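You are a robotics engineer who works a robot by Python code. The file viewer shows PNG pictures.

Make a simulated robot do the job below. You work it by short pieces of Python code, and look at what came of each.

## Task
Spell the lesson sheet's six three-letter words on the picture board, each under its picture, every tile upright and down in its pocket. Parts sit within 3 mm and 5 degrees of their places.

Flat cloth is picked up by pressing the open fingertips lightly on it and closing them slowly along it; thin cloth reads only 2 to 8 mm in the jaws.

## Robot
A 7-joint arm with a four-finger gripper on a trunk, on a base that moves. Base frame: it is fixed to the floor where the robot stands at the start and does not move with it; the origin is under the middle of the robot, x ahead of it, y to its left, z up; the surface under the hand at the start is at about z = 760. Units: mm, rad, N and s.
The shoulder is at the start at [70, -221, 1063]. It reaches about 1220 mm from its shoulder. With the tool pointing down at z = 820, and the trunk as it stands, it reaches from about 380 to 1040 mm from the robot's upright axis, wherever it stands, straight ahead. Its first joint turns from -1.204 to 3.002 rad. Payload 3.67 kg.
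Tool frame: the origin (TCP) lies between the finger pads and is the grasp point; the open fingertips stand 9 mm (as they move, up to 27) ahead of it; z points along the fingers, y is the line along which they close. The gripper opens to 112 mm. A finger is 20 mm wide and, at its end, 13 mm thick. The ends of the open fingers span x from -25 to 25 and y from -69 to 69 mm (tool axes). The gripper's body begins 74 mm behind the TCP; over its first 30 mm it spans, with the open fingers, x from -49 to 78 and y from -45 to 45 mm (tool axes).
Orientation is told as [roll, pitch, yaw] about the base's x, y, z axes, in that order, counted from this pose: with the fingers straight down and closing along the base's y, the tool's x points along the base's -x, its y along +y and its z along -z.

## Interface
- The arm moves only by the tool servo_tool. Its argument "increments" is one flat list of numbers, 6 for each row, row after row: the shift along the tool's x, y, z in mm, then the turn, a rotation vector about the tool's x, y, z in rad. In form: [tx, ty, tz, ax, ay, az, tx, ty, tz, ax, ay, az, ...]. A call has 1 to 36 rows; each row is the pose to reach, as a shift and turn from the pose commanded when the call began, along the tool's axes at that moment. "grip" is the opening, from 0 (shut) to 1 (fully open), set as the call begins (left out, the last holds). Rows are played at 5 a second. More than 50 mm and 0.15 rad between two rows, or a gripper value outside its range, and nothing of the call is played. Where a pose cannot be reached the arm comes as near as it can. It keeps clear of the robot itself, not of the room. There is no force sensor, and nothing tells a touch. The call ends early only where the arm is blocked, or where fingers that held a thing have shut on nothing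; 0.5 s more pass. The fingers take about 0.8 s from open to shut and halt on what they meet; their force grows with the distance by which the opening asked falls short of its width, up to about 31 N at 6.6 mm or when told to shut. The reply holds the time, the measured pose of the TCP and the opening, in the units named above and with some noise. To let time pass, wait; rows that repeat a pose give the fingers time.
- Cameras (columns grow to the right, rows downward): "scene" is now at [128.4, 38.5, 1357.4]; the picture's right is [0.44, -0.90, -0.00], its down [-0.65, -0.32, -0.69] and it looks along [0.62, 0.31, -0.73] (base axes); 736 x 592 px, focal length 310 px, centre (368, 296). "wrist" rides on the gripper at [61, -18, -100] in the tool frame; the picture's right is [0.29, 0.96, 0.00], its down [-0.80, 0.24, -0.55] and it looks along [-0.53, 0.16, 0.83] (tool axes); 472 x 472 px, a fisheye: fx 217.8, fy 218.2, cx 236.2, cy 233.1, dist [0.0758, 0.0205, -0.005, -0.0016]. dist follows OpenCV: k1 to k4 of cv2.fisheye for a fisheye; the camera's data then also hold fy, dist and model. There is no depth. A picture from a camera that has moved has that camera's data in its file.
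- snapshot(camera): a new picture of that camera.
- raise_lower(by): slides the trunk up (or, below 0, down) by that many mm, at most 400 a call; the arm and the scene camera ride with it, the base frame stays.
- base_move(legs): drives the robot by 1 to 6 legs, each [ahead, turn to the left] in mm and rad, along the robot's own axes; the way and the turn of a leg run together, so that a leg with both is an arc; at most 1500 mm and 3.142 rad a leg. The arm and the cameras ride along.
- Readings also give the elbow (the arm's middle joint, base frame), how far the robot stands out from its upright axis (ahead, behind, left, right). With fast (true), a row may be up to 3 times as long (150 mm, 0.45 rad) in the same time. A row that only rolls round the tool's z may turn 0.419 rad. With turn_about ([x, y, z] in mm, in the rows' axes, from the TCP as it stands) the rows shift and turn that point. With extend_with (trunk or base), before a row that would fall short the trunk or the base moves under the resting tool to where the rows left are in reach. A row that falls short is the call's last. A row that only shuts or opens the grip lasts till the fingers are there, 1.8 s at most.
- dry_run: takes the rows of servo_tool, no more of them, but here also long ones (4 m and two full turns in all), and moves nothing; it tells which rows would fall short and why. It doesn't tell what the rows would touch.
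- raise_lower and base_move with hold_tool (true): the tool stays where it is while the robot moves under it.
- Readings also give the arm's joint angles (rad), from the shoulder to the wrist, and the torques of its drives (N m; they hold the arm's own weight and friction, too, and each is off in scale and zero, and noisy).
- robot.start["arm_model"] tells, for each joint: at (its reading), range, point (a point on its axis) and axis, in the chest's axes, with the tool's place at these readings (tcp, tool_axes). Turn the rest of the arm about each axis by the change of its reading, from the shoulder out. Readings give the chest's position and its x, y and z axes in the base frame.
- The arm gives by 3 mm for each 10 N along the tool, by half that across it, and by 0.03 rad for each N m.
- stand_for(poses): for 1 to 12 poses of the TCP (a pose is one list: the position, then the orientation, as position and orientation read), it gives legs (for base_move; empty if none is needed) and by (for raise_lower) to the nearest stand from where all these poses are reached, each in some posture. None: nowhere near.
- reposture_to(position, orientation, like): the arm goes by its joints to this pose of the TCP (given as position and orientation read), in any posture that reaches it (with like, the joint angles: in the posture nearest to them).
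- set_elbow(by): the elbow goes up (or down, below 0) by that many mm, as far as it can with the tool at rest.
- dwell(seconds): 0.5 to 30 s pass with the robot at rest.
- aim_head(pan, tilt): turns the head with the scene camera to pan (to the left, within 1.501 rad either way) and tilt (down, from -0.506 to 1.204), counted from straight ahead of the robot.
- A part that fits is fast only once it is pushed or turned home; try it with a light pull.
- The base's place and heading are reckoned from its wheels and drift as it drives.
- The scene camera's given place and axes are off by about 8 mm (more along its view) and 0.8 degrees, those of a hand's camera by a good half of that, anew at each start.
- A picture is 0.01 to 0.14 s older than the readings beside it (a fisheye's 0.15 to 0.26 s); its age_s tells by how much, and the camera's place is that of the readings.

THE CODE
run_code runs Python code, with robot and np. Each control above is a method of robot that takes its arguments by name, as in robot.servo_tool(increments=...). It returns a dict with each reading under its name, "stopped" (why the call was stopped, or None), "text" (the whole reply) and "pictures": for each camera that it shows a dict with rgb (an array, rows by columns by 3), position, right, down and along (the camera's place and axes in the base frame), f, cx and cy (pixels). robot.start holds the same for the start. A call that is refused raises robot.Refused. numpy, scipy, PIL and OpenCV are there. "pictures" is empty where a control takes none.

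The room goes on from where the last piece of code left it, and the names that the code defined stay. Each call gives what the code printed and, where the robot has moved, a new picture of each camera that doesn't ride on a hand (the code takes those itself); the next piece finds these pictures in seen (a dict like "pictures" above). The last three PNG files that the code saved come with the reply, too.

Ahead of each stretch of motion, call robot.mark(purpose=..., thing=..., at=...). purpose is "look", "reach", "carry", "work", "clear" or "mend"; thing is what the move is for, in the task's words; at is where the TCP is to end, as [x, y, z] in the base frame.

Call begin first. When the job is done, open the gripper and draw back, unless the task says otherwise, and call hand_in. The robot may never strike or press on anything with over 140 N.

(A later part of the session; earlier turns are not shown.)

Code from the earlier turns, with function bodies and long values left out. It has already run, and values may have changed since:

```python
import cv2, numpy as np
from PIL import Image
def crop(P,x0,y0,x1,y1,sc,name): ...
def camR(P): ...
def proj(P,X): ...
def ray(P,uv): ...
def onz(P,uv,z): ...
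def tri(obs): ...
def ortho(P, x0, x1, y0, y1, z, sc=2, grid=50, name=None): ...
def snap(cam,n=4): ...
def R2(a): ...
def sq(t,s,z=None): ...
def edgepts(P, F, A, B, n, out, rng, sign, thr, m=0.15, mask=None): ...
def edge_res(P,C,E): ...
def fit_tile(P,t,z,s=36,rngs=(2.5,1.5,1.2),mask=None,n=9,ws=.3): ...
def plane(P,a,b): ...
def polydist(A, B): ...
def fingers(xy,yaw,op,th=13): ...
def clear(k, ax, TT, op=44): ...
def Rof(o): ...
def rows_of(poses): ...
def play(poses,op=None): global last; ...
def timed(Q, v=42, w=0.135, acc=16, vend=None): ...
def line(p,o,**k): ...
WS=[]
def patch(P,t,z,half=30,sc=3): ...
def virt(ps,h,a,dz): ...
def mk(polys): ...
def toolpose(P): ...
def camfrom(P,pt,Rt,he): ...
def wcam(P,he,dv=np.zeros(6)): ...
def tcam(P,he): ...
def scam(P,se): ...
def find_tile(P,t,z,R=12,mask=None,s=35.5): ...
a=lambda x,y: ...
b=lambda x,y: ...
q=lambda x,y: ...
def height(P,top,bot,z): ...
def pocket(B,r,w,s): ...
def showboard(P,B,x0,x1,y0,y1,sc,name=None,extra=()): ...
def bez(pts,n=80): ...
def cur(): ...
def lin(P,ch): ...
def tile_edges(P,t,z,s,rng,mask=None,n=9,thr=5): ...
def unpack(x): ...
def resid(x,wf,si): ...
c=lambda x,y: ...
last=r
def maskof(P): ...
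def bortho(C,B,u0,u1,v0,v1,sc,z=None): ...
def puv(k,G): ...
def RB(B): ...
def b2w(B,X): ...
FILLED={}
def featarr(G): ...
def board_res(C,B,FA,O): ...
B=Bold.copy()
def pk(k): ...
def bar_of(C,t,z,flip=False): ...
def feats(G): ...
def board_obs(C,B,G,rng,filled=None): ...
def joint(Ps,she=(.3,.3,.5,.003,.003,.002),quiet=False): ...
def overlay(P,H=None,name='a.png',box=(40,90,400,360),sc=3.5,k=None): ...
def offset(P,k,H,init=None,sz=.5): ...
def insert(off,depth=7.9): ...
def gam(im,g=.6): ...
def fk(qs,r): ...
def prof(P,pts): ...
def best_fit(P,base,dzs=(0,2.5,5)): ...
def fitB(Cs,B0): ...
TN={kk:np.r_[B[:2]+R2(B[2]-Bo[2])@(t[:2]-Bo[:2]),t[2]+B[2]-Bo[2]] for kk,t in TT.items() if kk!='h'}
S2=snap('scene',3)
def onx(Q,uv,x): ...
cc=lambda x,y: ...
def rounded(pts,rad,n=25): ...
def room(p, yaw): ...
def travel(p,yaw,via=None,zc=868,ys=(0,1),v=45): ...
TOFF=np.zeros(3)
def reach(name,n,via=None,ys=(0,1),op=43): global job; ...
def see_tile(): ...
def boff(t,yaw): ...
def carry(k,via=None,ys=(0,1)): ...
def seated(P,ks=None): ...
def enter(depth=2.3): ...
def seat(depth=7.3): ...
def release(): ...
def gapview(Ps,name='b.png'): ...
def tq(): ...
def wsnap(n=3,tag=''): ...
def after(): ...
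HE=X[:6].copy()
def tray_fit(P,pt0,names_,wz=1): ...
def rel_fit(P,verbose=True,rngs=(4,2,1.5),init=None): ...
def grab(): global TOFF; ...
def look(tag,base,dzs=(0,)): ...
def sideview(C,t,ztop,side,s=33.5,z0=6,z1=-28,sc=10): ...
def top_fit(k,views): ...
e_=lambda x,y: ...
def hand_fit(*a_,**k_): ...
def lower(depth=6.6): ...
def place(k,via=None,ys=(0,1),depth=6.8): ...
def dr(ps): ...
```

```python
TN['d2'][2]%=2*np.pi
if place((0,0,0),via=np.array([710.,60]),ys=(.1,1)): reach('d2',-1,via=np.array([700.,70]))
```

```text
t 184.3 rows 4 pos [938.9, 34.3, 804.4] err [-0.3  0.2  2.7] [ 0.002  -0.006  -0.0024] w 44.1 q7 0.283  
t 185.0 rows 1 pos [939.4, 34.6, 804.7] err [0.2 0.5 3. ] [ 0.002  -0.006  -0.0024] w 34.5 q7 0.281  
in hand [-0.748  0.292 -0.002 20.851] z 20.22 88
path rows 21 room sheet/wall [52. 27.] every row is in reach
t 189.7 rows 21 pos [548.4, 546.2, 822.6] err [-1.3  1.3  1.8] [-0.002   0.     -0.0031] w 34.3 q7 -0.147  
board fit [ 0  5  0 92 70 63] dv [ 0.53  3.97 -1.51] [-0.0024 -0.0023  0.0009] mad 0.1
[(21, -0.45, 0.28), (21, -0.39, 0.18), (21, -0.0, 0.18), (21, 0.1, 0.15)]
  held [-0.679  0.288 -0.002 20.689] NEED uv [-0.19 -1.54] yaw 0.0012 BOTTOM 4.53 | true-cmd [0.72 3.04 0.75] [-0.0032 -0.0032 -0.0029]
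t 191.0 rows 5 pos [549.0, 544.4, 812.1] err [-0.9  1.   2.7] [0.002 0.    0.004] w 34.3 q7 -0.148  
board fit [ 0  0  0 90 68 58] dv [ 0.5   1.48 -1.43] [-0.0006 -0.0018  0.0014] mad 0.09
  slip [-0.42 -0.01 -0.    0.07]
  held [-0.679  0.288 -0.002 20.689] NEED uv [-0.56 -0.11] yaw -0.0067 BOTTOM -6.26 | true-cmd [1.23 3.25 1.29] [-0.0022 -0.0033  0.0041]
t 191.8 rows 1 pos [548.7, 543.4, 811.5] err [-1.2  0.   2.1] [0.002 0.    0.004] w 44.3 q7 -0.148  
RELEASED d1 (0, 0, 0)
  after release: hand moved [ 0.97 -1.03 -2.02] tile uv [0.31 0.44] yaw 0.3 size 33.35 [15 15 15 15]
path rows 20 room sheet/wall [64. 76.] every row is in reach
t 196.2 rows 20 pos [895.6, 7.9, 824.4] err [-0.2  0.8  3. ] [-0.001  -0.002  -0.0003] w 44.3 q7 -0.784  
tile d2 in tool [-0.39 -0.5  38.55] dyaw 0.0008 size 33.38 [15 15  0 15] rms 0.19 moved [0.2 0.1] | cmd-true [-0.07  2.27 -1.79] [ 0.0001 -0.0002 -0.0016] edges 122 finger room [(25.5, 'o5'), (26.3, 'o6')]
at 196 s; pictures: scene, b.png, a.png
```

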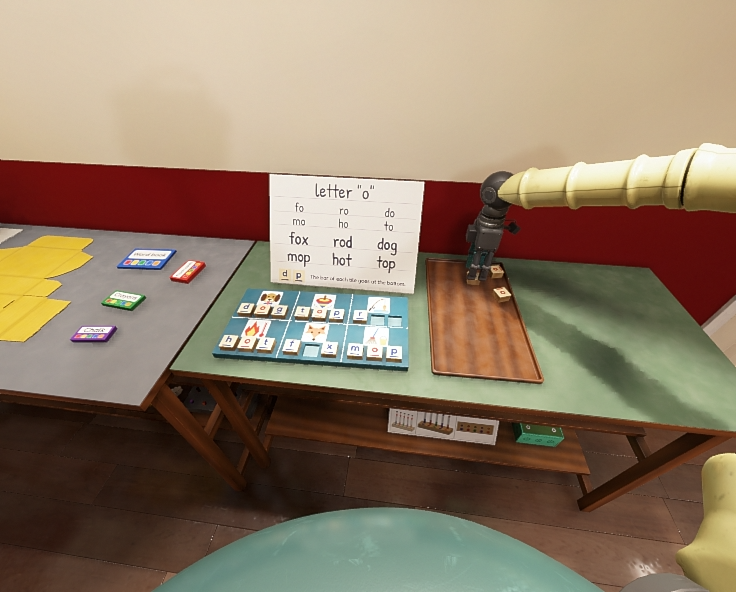

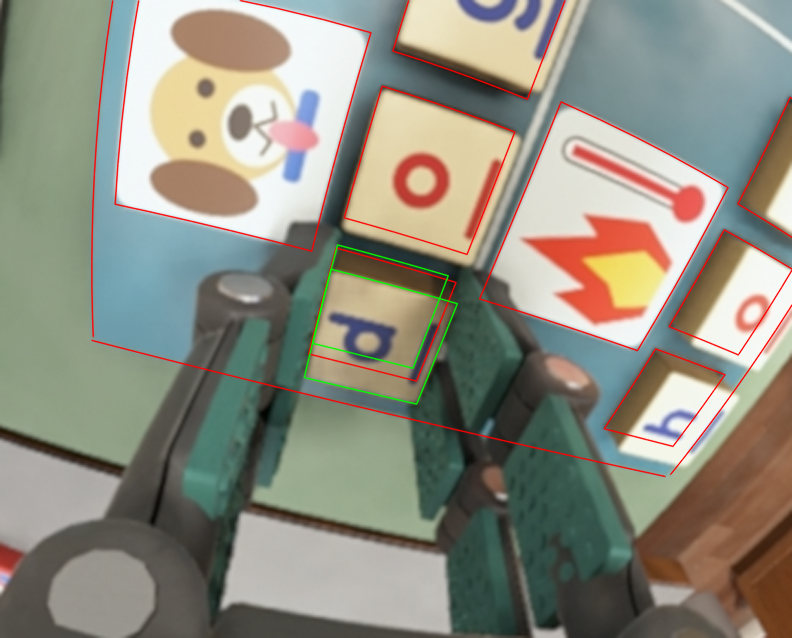

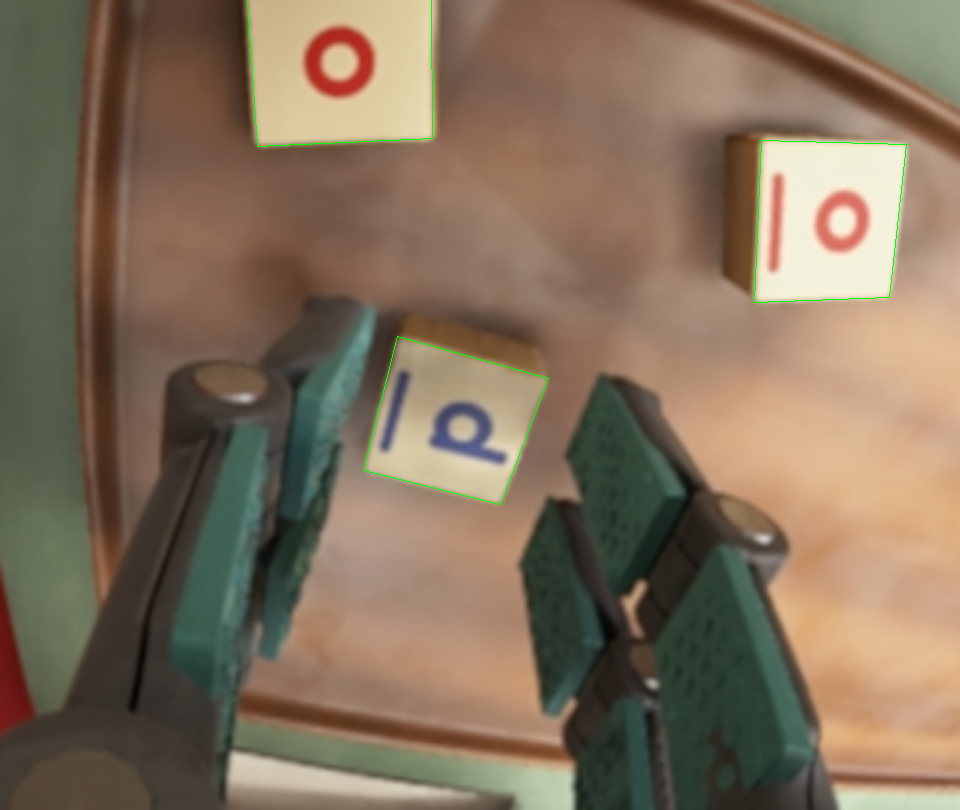

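```python
if place((0,2,2),via=np.array([735.,55])): reach('o5',1)
```

```text
t 197.4 rows 4 pos [896.7, 7.7, 804.3] err [0.2 0.5 1.5] [-0.001   0.002   0.0019] w 44.3 q7 -0.784  
t 198.2 rows 1 pos [896.3, 7.4, 804.8] err [-0.2  0.2  2. ] [-0.001   0.      0.0019] w 33.9 q7 -0.784  
in hand [-1.203  0.34   0.005 20.995] z 20.22 88
path rows 26 room sheet/wall [67. 75.] every row is in reach
t 203.9 rows 26 pos [652.0, 174.8, 821.9] err [0.1 0.7 0.6] [0.     0.002  0.0054] w 33.9 q7 2.621  
board fit [24  0 24 91 72 64] dv [ 1.   -0.07  0.96] [-0.0023  0.0011 -0.0002] mad 0.08
[(21, 0.16, 0.18), (21, 0.23, 0.18), (21, -0.2, 0.13), (21, 0.0, 0.13)]
  held [-0.844  0.099 -0.001 20.015] NEED uv [ 0.37 -0.18] yaw -0.0043 BOTTOM 5.68 | true-cmd [0.63 0.28 0.67] [-0.0005  0.0029  0.0038]
t 204.9 rows 4 pos [652.4, 174.7, 812.1] err [0.1 0.6 3.3] [0.     0.004  0.0085] w 33.9 q7 2.621  
board fit [24  0 24 90 68 69] dv [-0.27  1.65 -0.07] [-0.0001 -0.0018  0.0001] mad 0.08
  slip [-0.03 -0.01  0.    0.07]
  held [-0.844  0.099 -0.001 20.015] NEED uv [-0.21 -0.1 ] yaw -0.0048 BOTTOM -5.22 | true-cmd [0.76 0.41 2.25] [0.     0.0019 0.0073]
t 205.5 rows 1 pos [652.7, 174.9, 811.3] err [0.4 0.8 2.5] [-0.002   0.001  -0.0005] w 44.3 q7 2.628  
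RELEASED d2 (0, 2, 2)
  after release: hand moved [ 0.62 -0.34 -2.47] tile uv [ 0.68 -0.56] yaw 0.3 size 33.61 [15 14 15 15]
path rows 12 room sheet/wall [ 73. 141.] every row is in reach
t 208.4 rows 12 pos [849.6, -72.8, 824.1] err [0.3 0.3 2.5] [0.     0.002  0.0019] w 44.3 q7 1.827  
tile o5 in tool [-0.57  0.35 39.18] dyaw -0.0027 size 33.49 [14 15 15 15] rms 0.13 moved [ 0. -0.] | cmd-true [ 0.4   1.83 -2.19] [ 0.0001 -0.0001  0.0001] edges 45 finger room [(44.5, 'o6')]
at 208 s; pictures: scene, b.png, a.png
```

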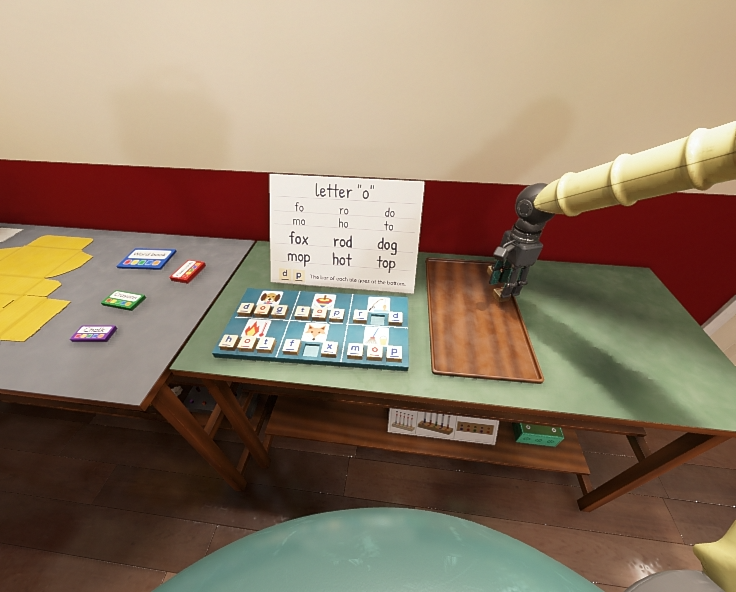

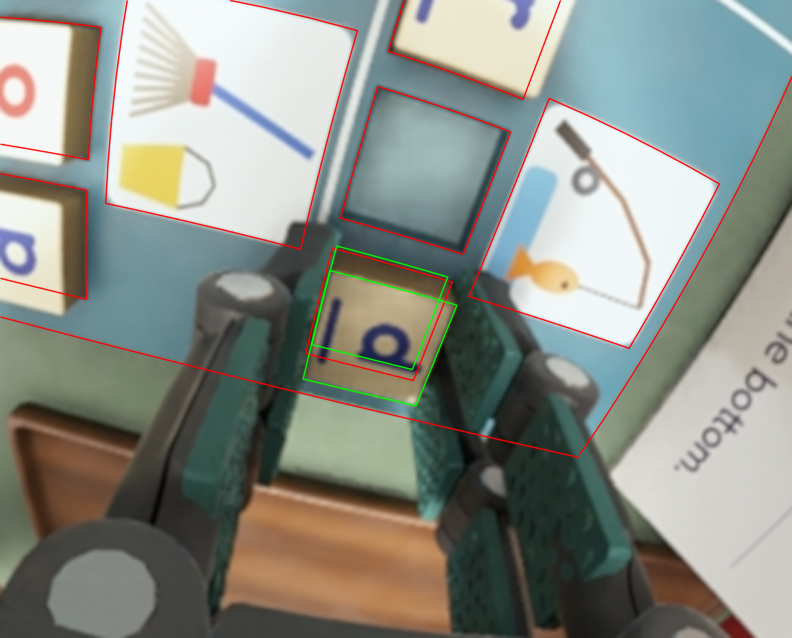

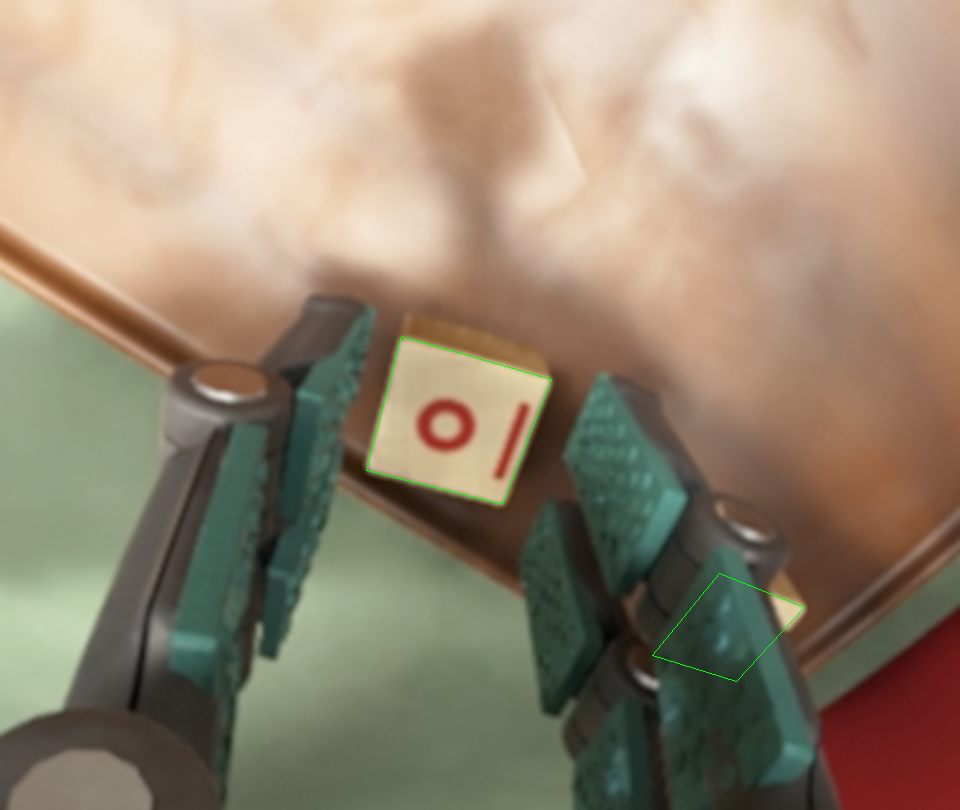

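```python
if place((1,1,1)): reach('o6',-1)
```

```text
t 209.4 rows 4 pos [850.1, -72.9, 805.0] err [0.7 0.1 2.6] [0.     0.002  0.0046] w 44.3 q7 1.831  
t 210.2 rows 1 pos [850.2, -72.3, 805.4] err [0.8 0.7 3. ] [0.     0.002  0.0046] w 34.2 q7 1.831  
in hand [-1.641 -0.003  0.005 21.374] z 20.3 11
path rows 24 room sheet/wall [ 84. 141.] every row is in reach
t 215.4 rows 24 pos [495.3, 327.8, 822.2] err [-0.6 -1.1  1. ] [0.001  0.003  0.0009] w 34.2 q7 0.108  
board fit [  0   0   0  63 174  47] dv [-1.44  0.47  0.52] [-0.0029 -0.0014 -0.0013] mad 0.1
[(21, -0.3, 0.43), (21, -0.32, 0.08), (21, -0.35, 0.36), (21, -0.05, 0.27)]
  held [-1.652  0.054  0.004 21.32 ] NEED uv [1.33 1.05] yaw 0.0029 BOTTOM 5.43 | true-cmd [-0.08 -0.16  1.81] [-0.0063 -0.0039  0.0007]
t 216.5 rows 5 pos [495.5, 329.0, 812.3] err [-1.5 -1.2  3.3] [ 0.001   0.003  -0.0012] w 34.2 q7 0.112  
board fit [  0   0   0  52 142  37] dv [-0.38  1.15  1.53] [-0.0034 -0.0023 -0.0014] mad 0.13
  slip [-0.03  0.06 -0.    0.04]
  held [-1.652  0.054  0.004 21.32 ] NEED uv [-0.75 -0.33] yaw 0.0028 BOTTOM -4.71 | true-cmd [0.54 0.34 3.9 ] [-0.006  -0.0045 -0.0012]
t 217.3 rows 1 pos [496.1, 329.0, 810.6] err [-0.9 -1.2  1.6] [ 0.001   0.003  -0.0012] w 44.6 q7 0.112  
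RELEASED o5 (1, 1, 1)
  after release: hand moved [ 0.23 -0.25 -3.47] tile uv [0.16 0.6 ] yaw -0.4 size 33.45 [15 15 15 15]
path rows 18 room sheet/wall [30. 38.] every row is in reach
t 221.3 rows 18 pos [951.4, -51.2, 823.8] err [1.1 0.1 2.3] [0.001  0.002  0.0015] w 44.6 q7 0.312  
tile o6 in tool [-0.34 -0.32 39.93] dyaw -0.0086 size 33.39 [15 15  1 15] rms 0.14 moved [-0.   0.1] | cmd-true [ 0.6   1.78 -3.03] [ 0.     -0.0005  0.0008] edges 33 finger room []
at 221 s; pictures: scene, b.png, a.png
```

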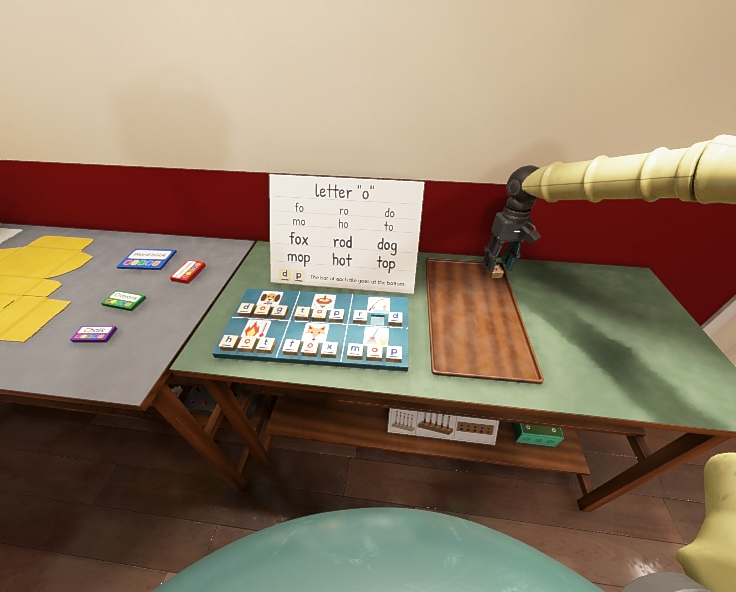

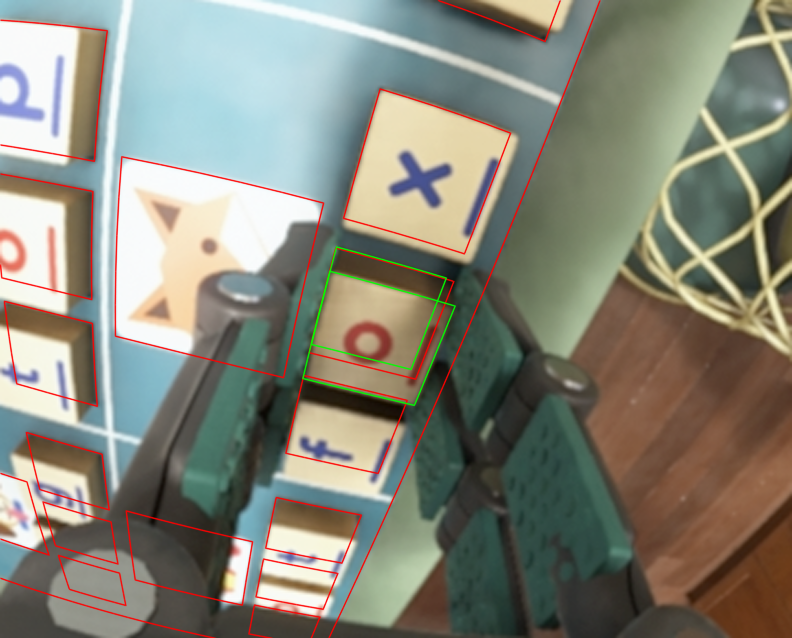

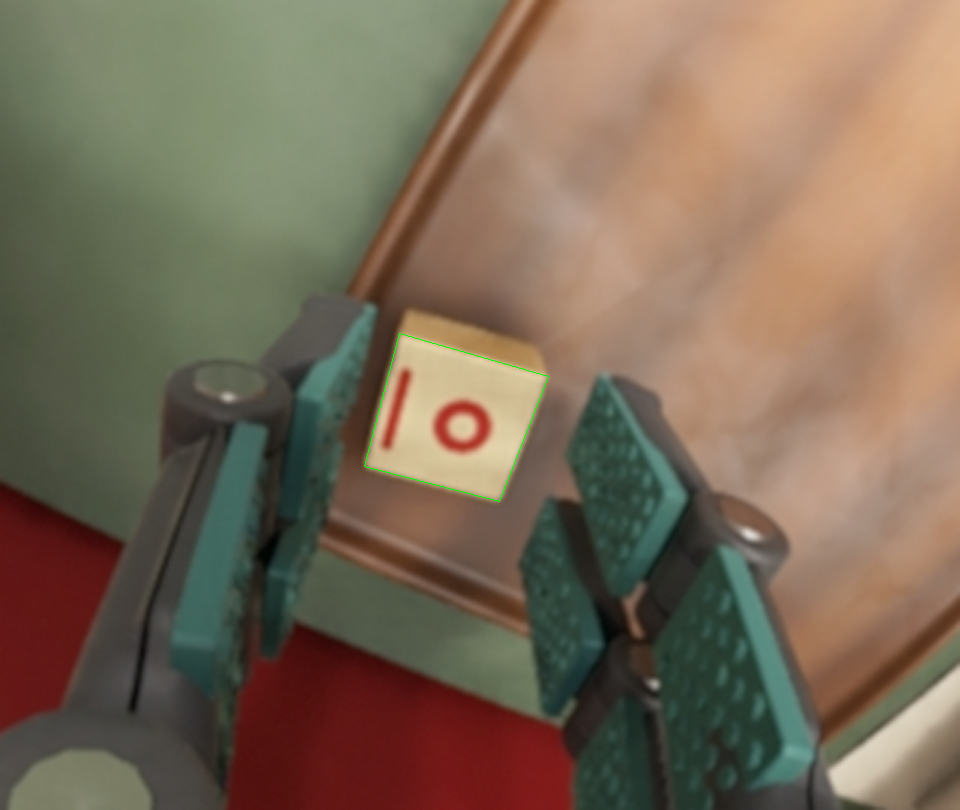

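```python
print(place((0,2,1),via=np.array([735.,65])))
```

```text
t 222.6 rows 4 pos [951.9, -51.7, 804.8] err [1.4 0.1 3.2] [0.001  0.002  0.0011] w 44.6 q7 0.321  
t 223.4 rows 1 pos [952.2, -51.5, 805.2] err [1.7 0.3 3.6] [ 0.003  -0.008   0.0031] w 34.1 q7 0.323  
in hand [-0.997  0.351 -0.001 20.387] z 20.3 0
path rows 17 room sheet/wall [62. 38.] every row is in reach
t 227.1 rows 17 pos [640.1, 218.4, 821.0] err [-0.1  1.6  0.7] [-0.002   0.      0.0054] w 34.1 q7 2.686  
board fit [  0   0   0  68 144  57] dv [-1.08  0.73 -0.71] [-0.0028 -0.0015 -0.0014] mad 0.07
[(21, -0.02, 0.18), (21, -0.06, 0.14), (21, -0.03, 0.19), (21, -0.05, 0.09)]
  held [-1.111  0.341 -0.    20.375] NEED uv [ 0.59 -0.88] yaw -0.0023 BOTTOM 4.03 | true-cmd [-0.13  1.24  0.36] [-0.0017  0.0022  0.0022]
t 228.2 rows 4 pos [640.2, 216.2, 811.7] err [-0.8  0.1  2.2] [-0.002   0.      0.0071] w 34.1 q7 2.688  
board fit [  0   0   0  64 144  57] dv [-0.13  1.76 -0.1 ] [-0.0009 -0.0015 -0.0014] mad 0.08
  slip [-0.23  0.02 -0.    0.03]
  held [-1.111  0.341 -0.    20.375] NEED uv [-0.38  0.31] yaw -0.003 BOTTOM -5.01 | true-cmd [0.26 0.97 2.15] [0.0001 0.001  0.0044]
t 229.2 rows 1 pos [640.5, 216.1, 811.5] err [-0.5  0.   2. ] [-0.002   0.002   0.0071] w 44.5 q7 2.686  
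RELEASED o6 (0, 2, 1)
  after release: hand moved [ 0.37 -0.11 -1.9 ] tile uv [ 0.38 -0.37] yaw -0.2 size 33.38 [14 15 15 15]
True
at 229 s; pictures: scene, b.png
```

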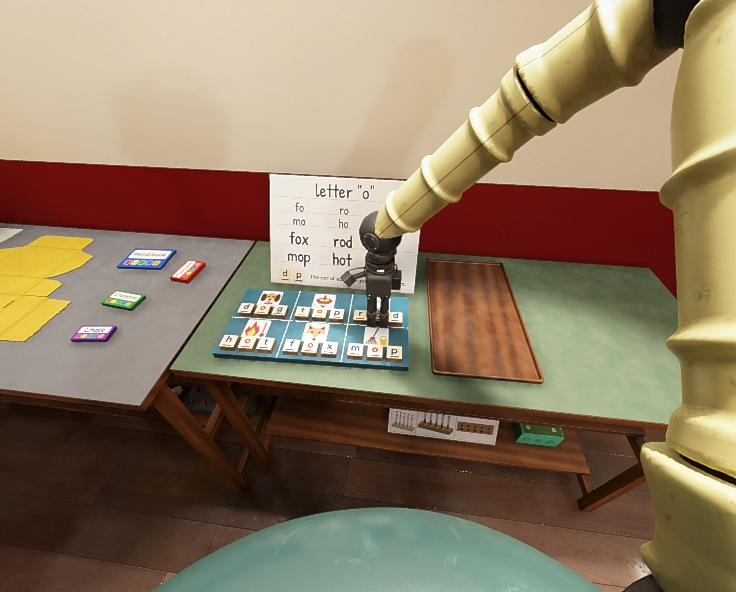

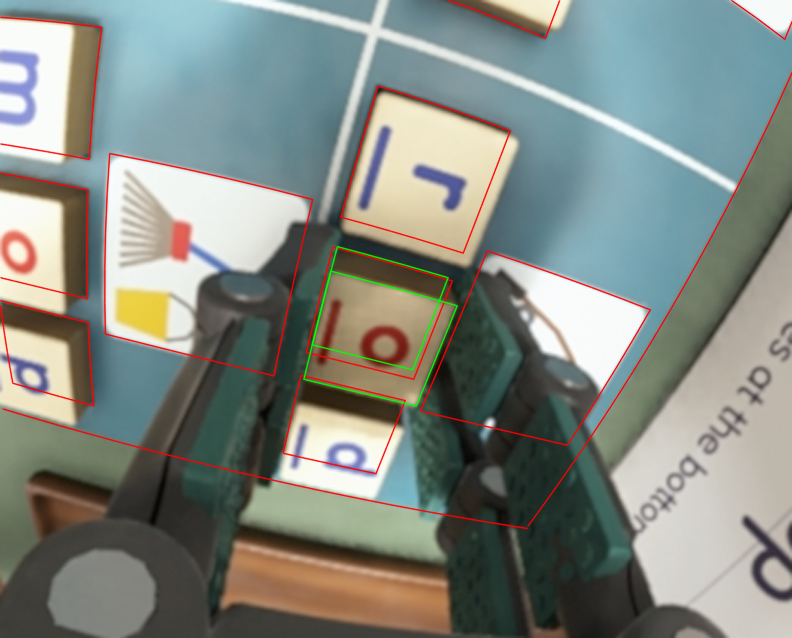

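```python
c0=cur(); e=np.r_[610,130,1020,c0[3:]]
W=timed(bez([c0,c0+[0,0,70,0,0,0],c0+[0,0,150,0,0,0],e])); d=robot.dry_run(increments=rows_of(W))['text']; print(d); assert d.startswith('every')
robot.mark(purpose='clear',thing='picture board',at=[610,130,1020])
play(W,op=112)
P=wsnap(4,'final'); P['filled']=list(FILLED); rel_fit(P,init=P['cp'],rngs=(6,4,2,1.5))
views=[Q for Q in WS if Q.get('filled') and 'dv' in Q and Q['tag'] in('hover','released','final')]
for k in sorted(FILLED): top_fit(k,views)
S=snap('scene',5); crop(S,205,280,415,375,6,'a.png')
Image.fromarray(bortho(wcam(P,HE,P['dv']),B,-95,155,-240,240,2.8,B[3]+13)).save('b.png')
Image.fromarray(np.vstack([cv2.resize(Q['rgb'][165:395,195:565],None,fx=2.5,fy=2.5) for Q in(S2,S)])).save('c.png')
```

```text
every row is in reach
t 231.4 rows 9 pos [609.3, 129.6, 1021.8] err [-0.7 -0.4  1.8] [0.002  0.002  0.0051] w 111.9 q7 2.571  
board fit [  0   0   0 108 109 105] dv [1.79 1.43 1.9 ] [-0.0009  0.0026 -0.0006] mad 0.08
d (0, 0, 0) views 1 uv [0.11 0.65] yaw 0.48 top 12.32 +- 1.1
o (0, 0, 1) views 5 uv [ 0.65 -0.1 ] yaw 0.2 top 13.57 +- 0.09
g (0, 0, 2) views 5 uv [ 0.42 -0.6 ] yaw -0.03 top 13.16 +- 0.04
t (0, 1, 0) views 9 uv [0.38 0.13] yaw 0.13 top 13.18 +- 0.03
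o (0, 1, 1) views 20 uv [ 0.55 -0.12] yaw 0.11 top 13.17 +- 0.02
p (0, 1, 2) views 12 uv [-0.28 -0.59] yaw -0.31 top 13.12 +- 0.03
r (0, 2, 0) views 13 uv [ 0.33 -0.52] yaw -0.04 top 13.13 +- 0.03
o (0, 2, 1) views 2 uv [ 0.08 -0.13] yaw -0.22 top 13.25 +- 0.18
d (0, 2, 2) views 4 uv [ 0.25 -0.27] yaw -0.08 top 13.51 +- 0.15
h (1, 0, 0) views 11 uv [0.54 0.23] yaw -0.33 top 13.39 +- 0.04
o (1, 0, 1) views 9 uv [ 0.25 -0.11] yaw -0.3 top 13.33 +- 0.05
t (1, 0, 2) views 16 uv [0.5  0.44] yaw -0.11 top 13.21 +- 0.03
f (1, 1, 0) views 5 uv [ 0.5 -0.6] yaw -0.02 top 13.97 +- 0.07
o (1, 1, 1) views 1 uv [0.07 0.65] yaw -0.32 top 12.61 +- 0.98
x (1, 1, 2) views 15 uv [ 0.45 -0.6 ] yaw 0.03 top 13.26 +- 0.03
m (1, 2, 0) views 8 uv [0.36 0.21] yaw -0.0 top 12.75 +- 0.06
o (1, 2, 1) views 15 uv [ 0.36 -0.1 ] yaw 0.19 top 13.23 +- 0.03
p (1, 2, 2) views 8 uv [0.35 0.09] yaw -0.37 top 13.28 +- 0.04
at 231 s; pictures: scene, a.png, b.png, c.png
```

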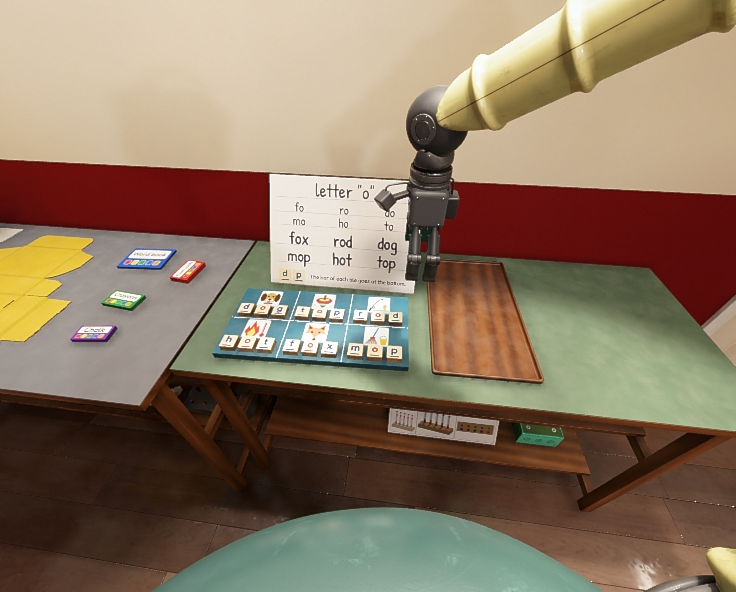

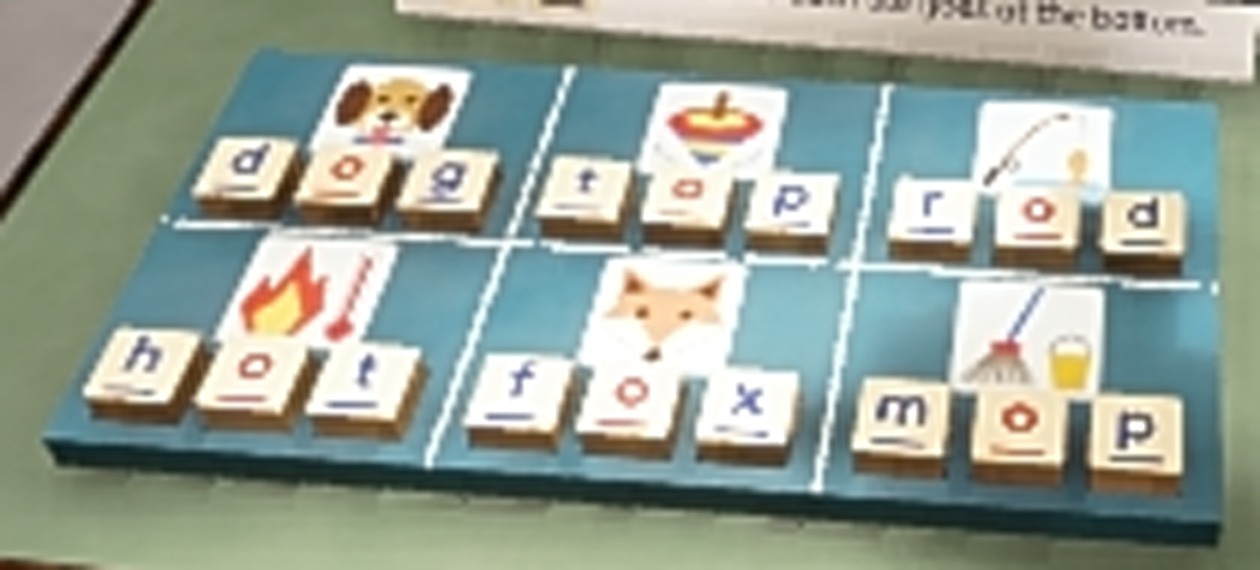

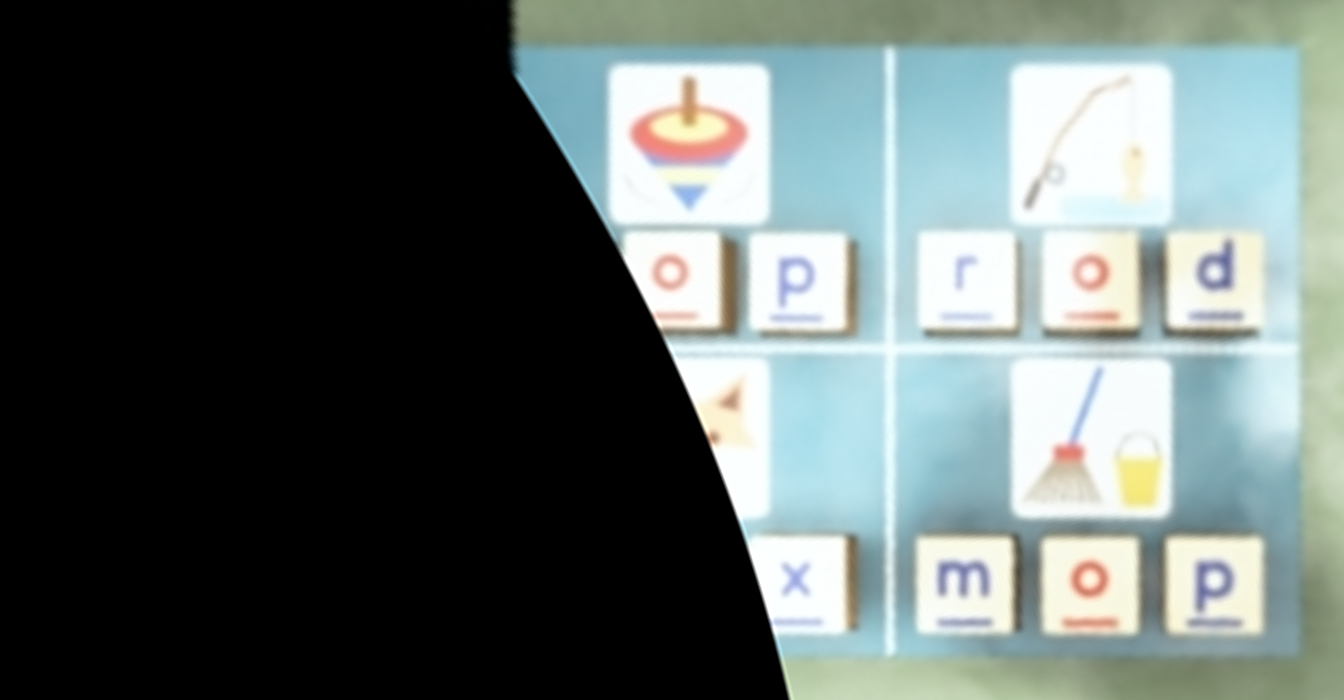

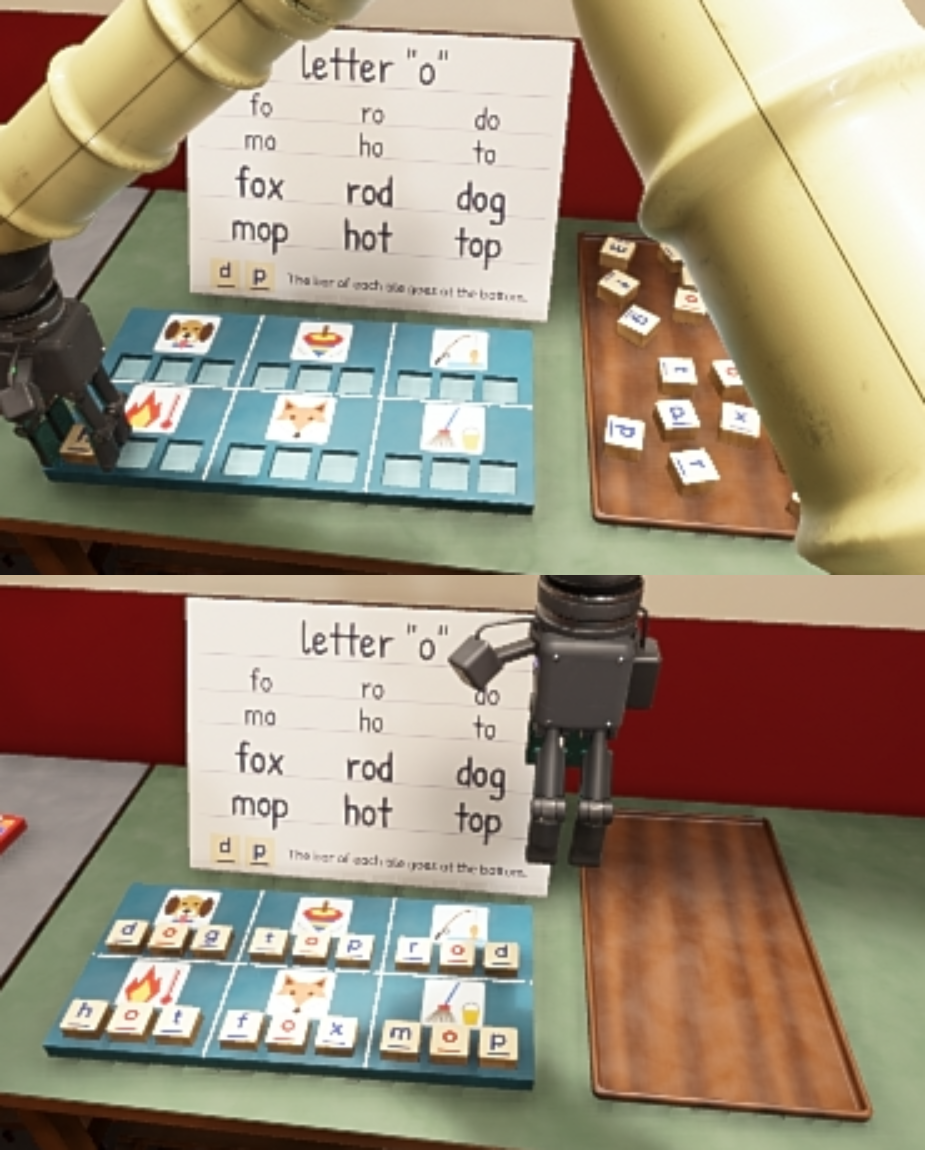

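Request:
hand_in()

```text
Handed in.
```

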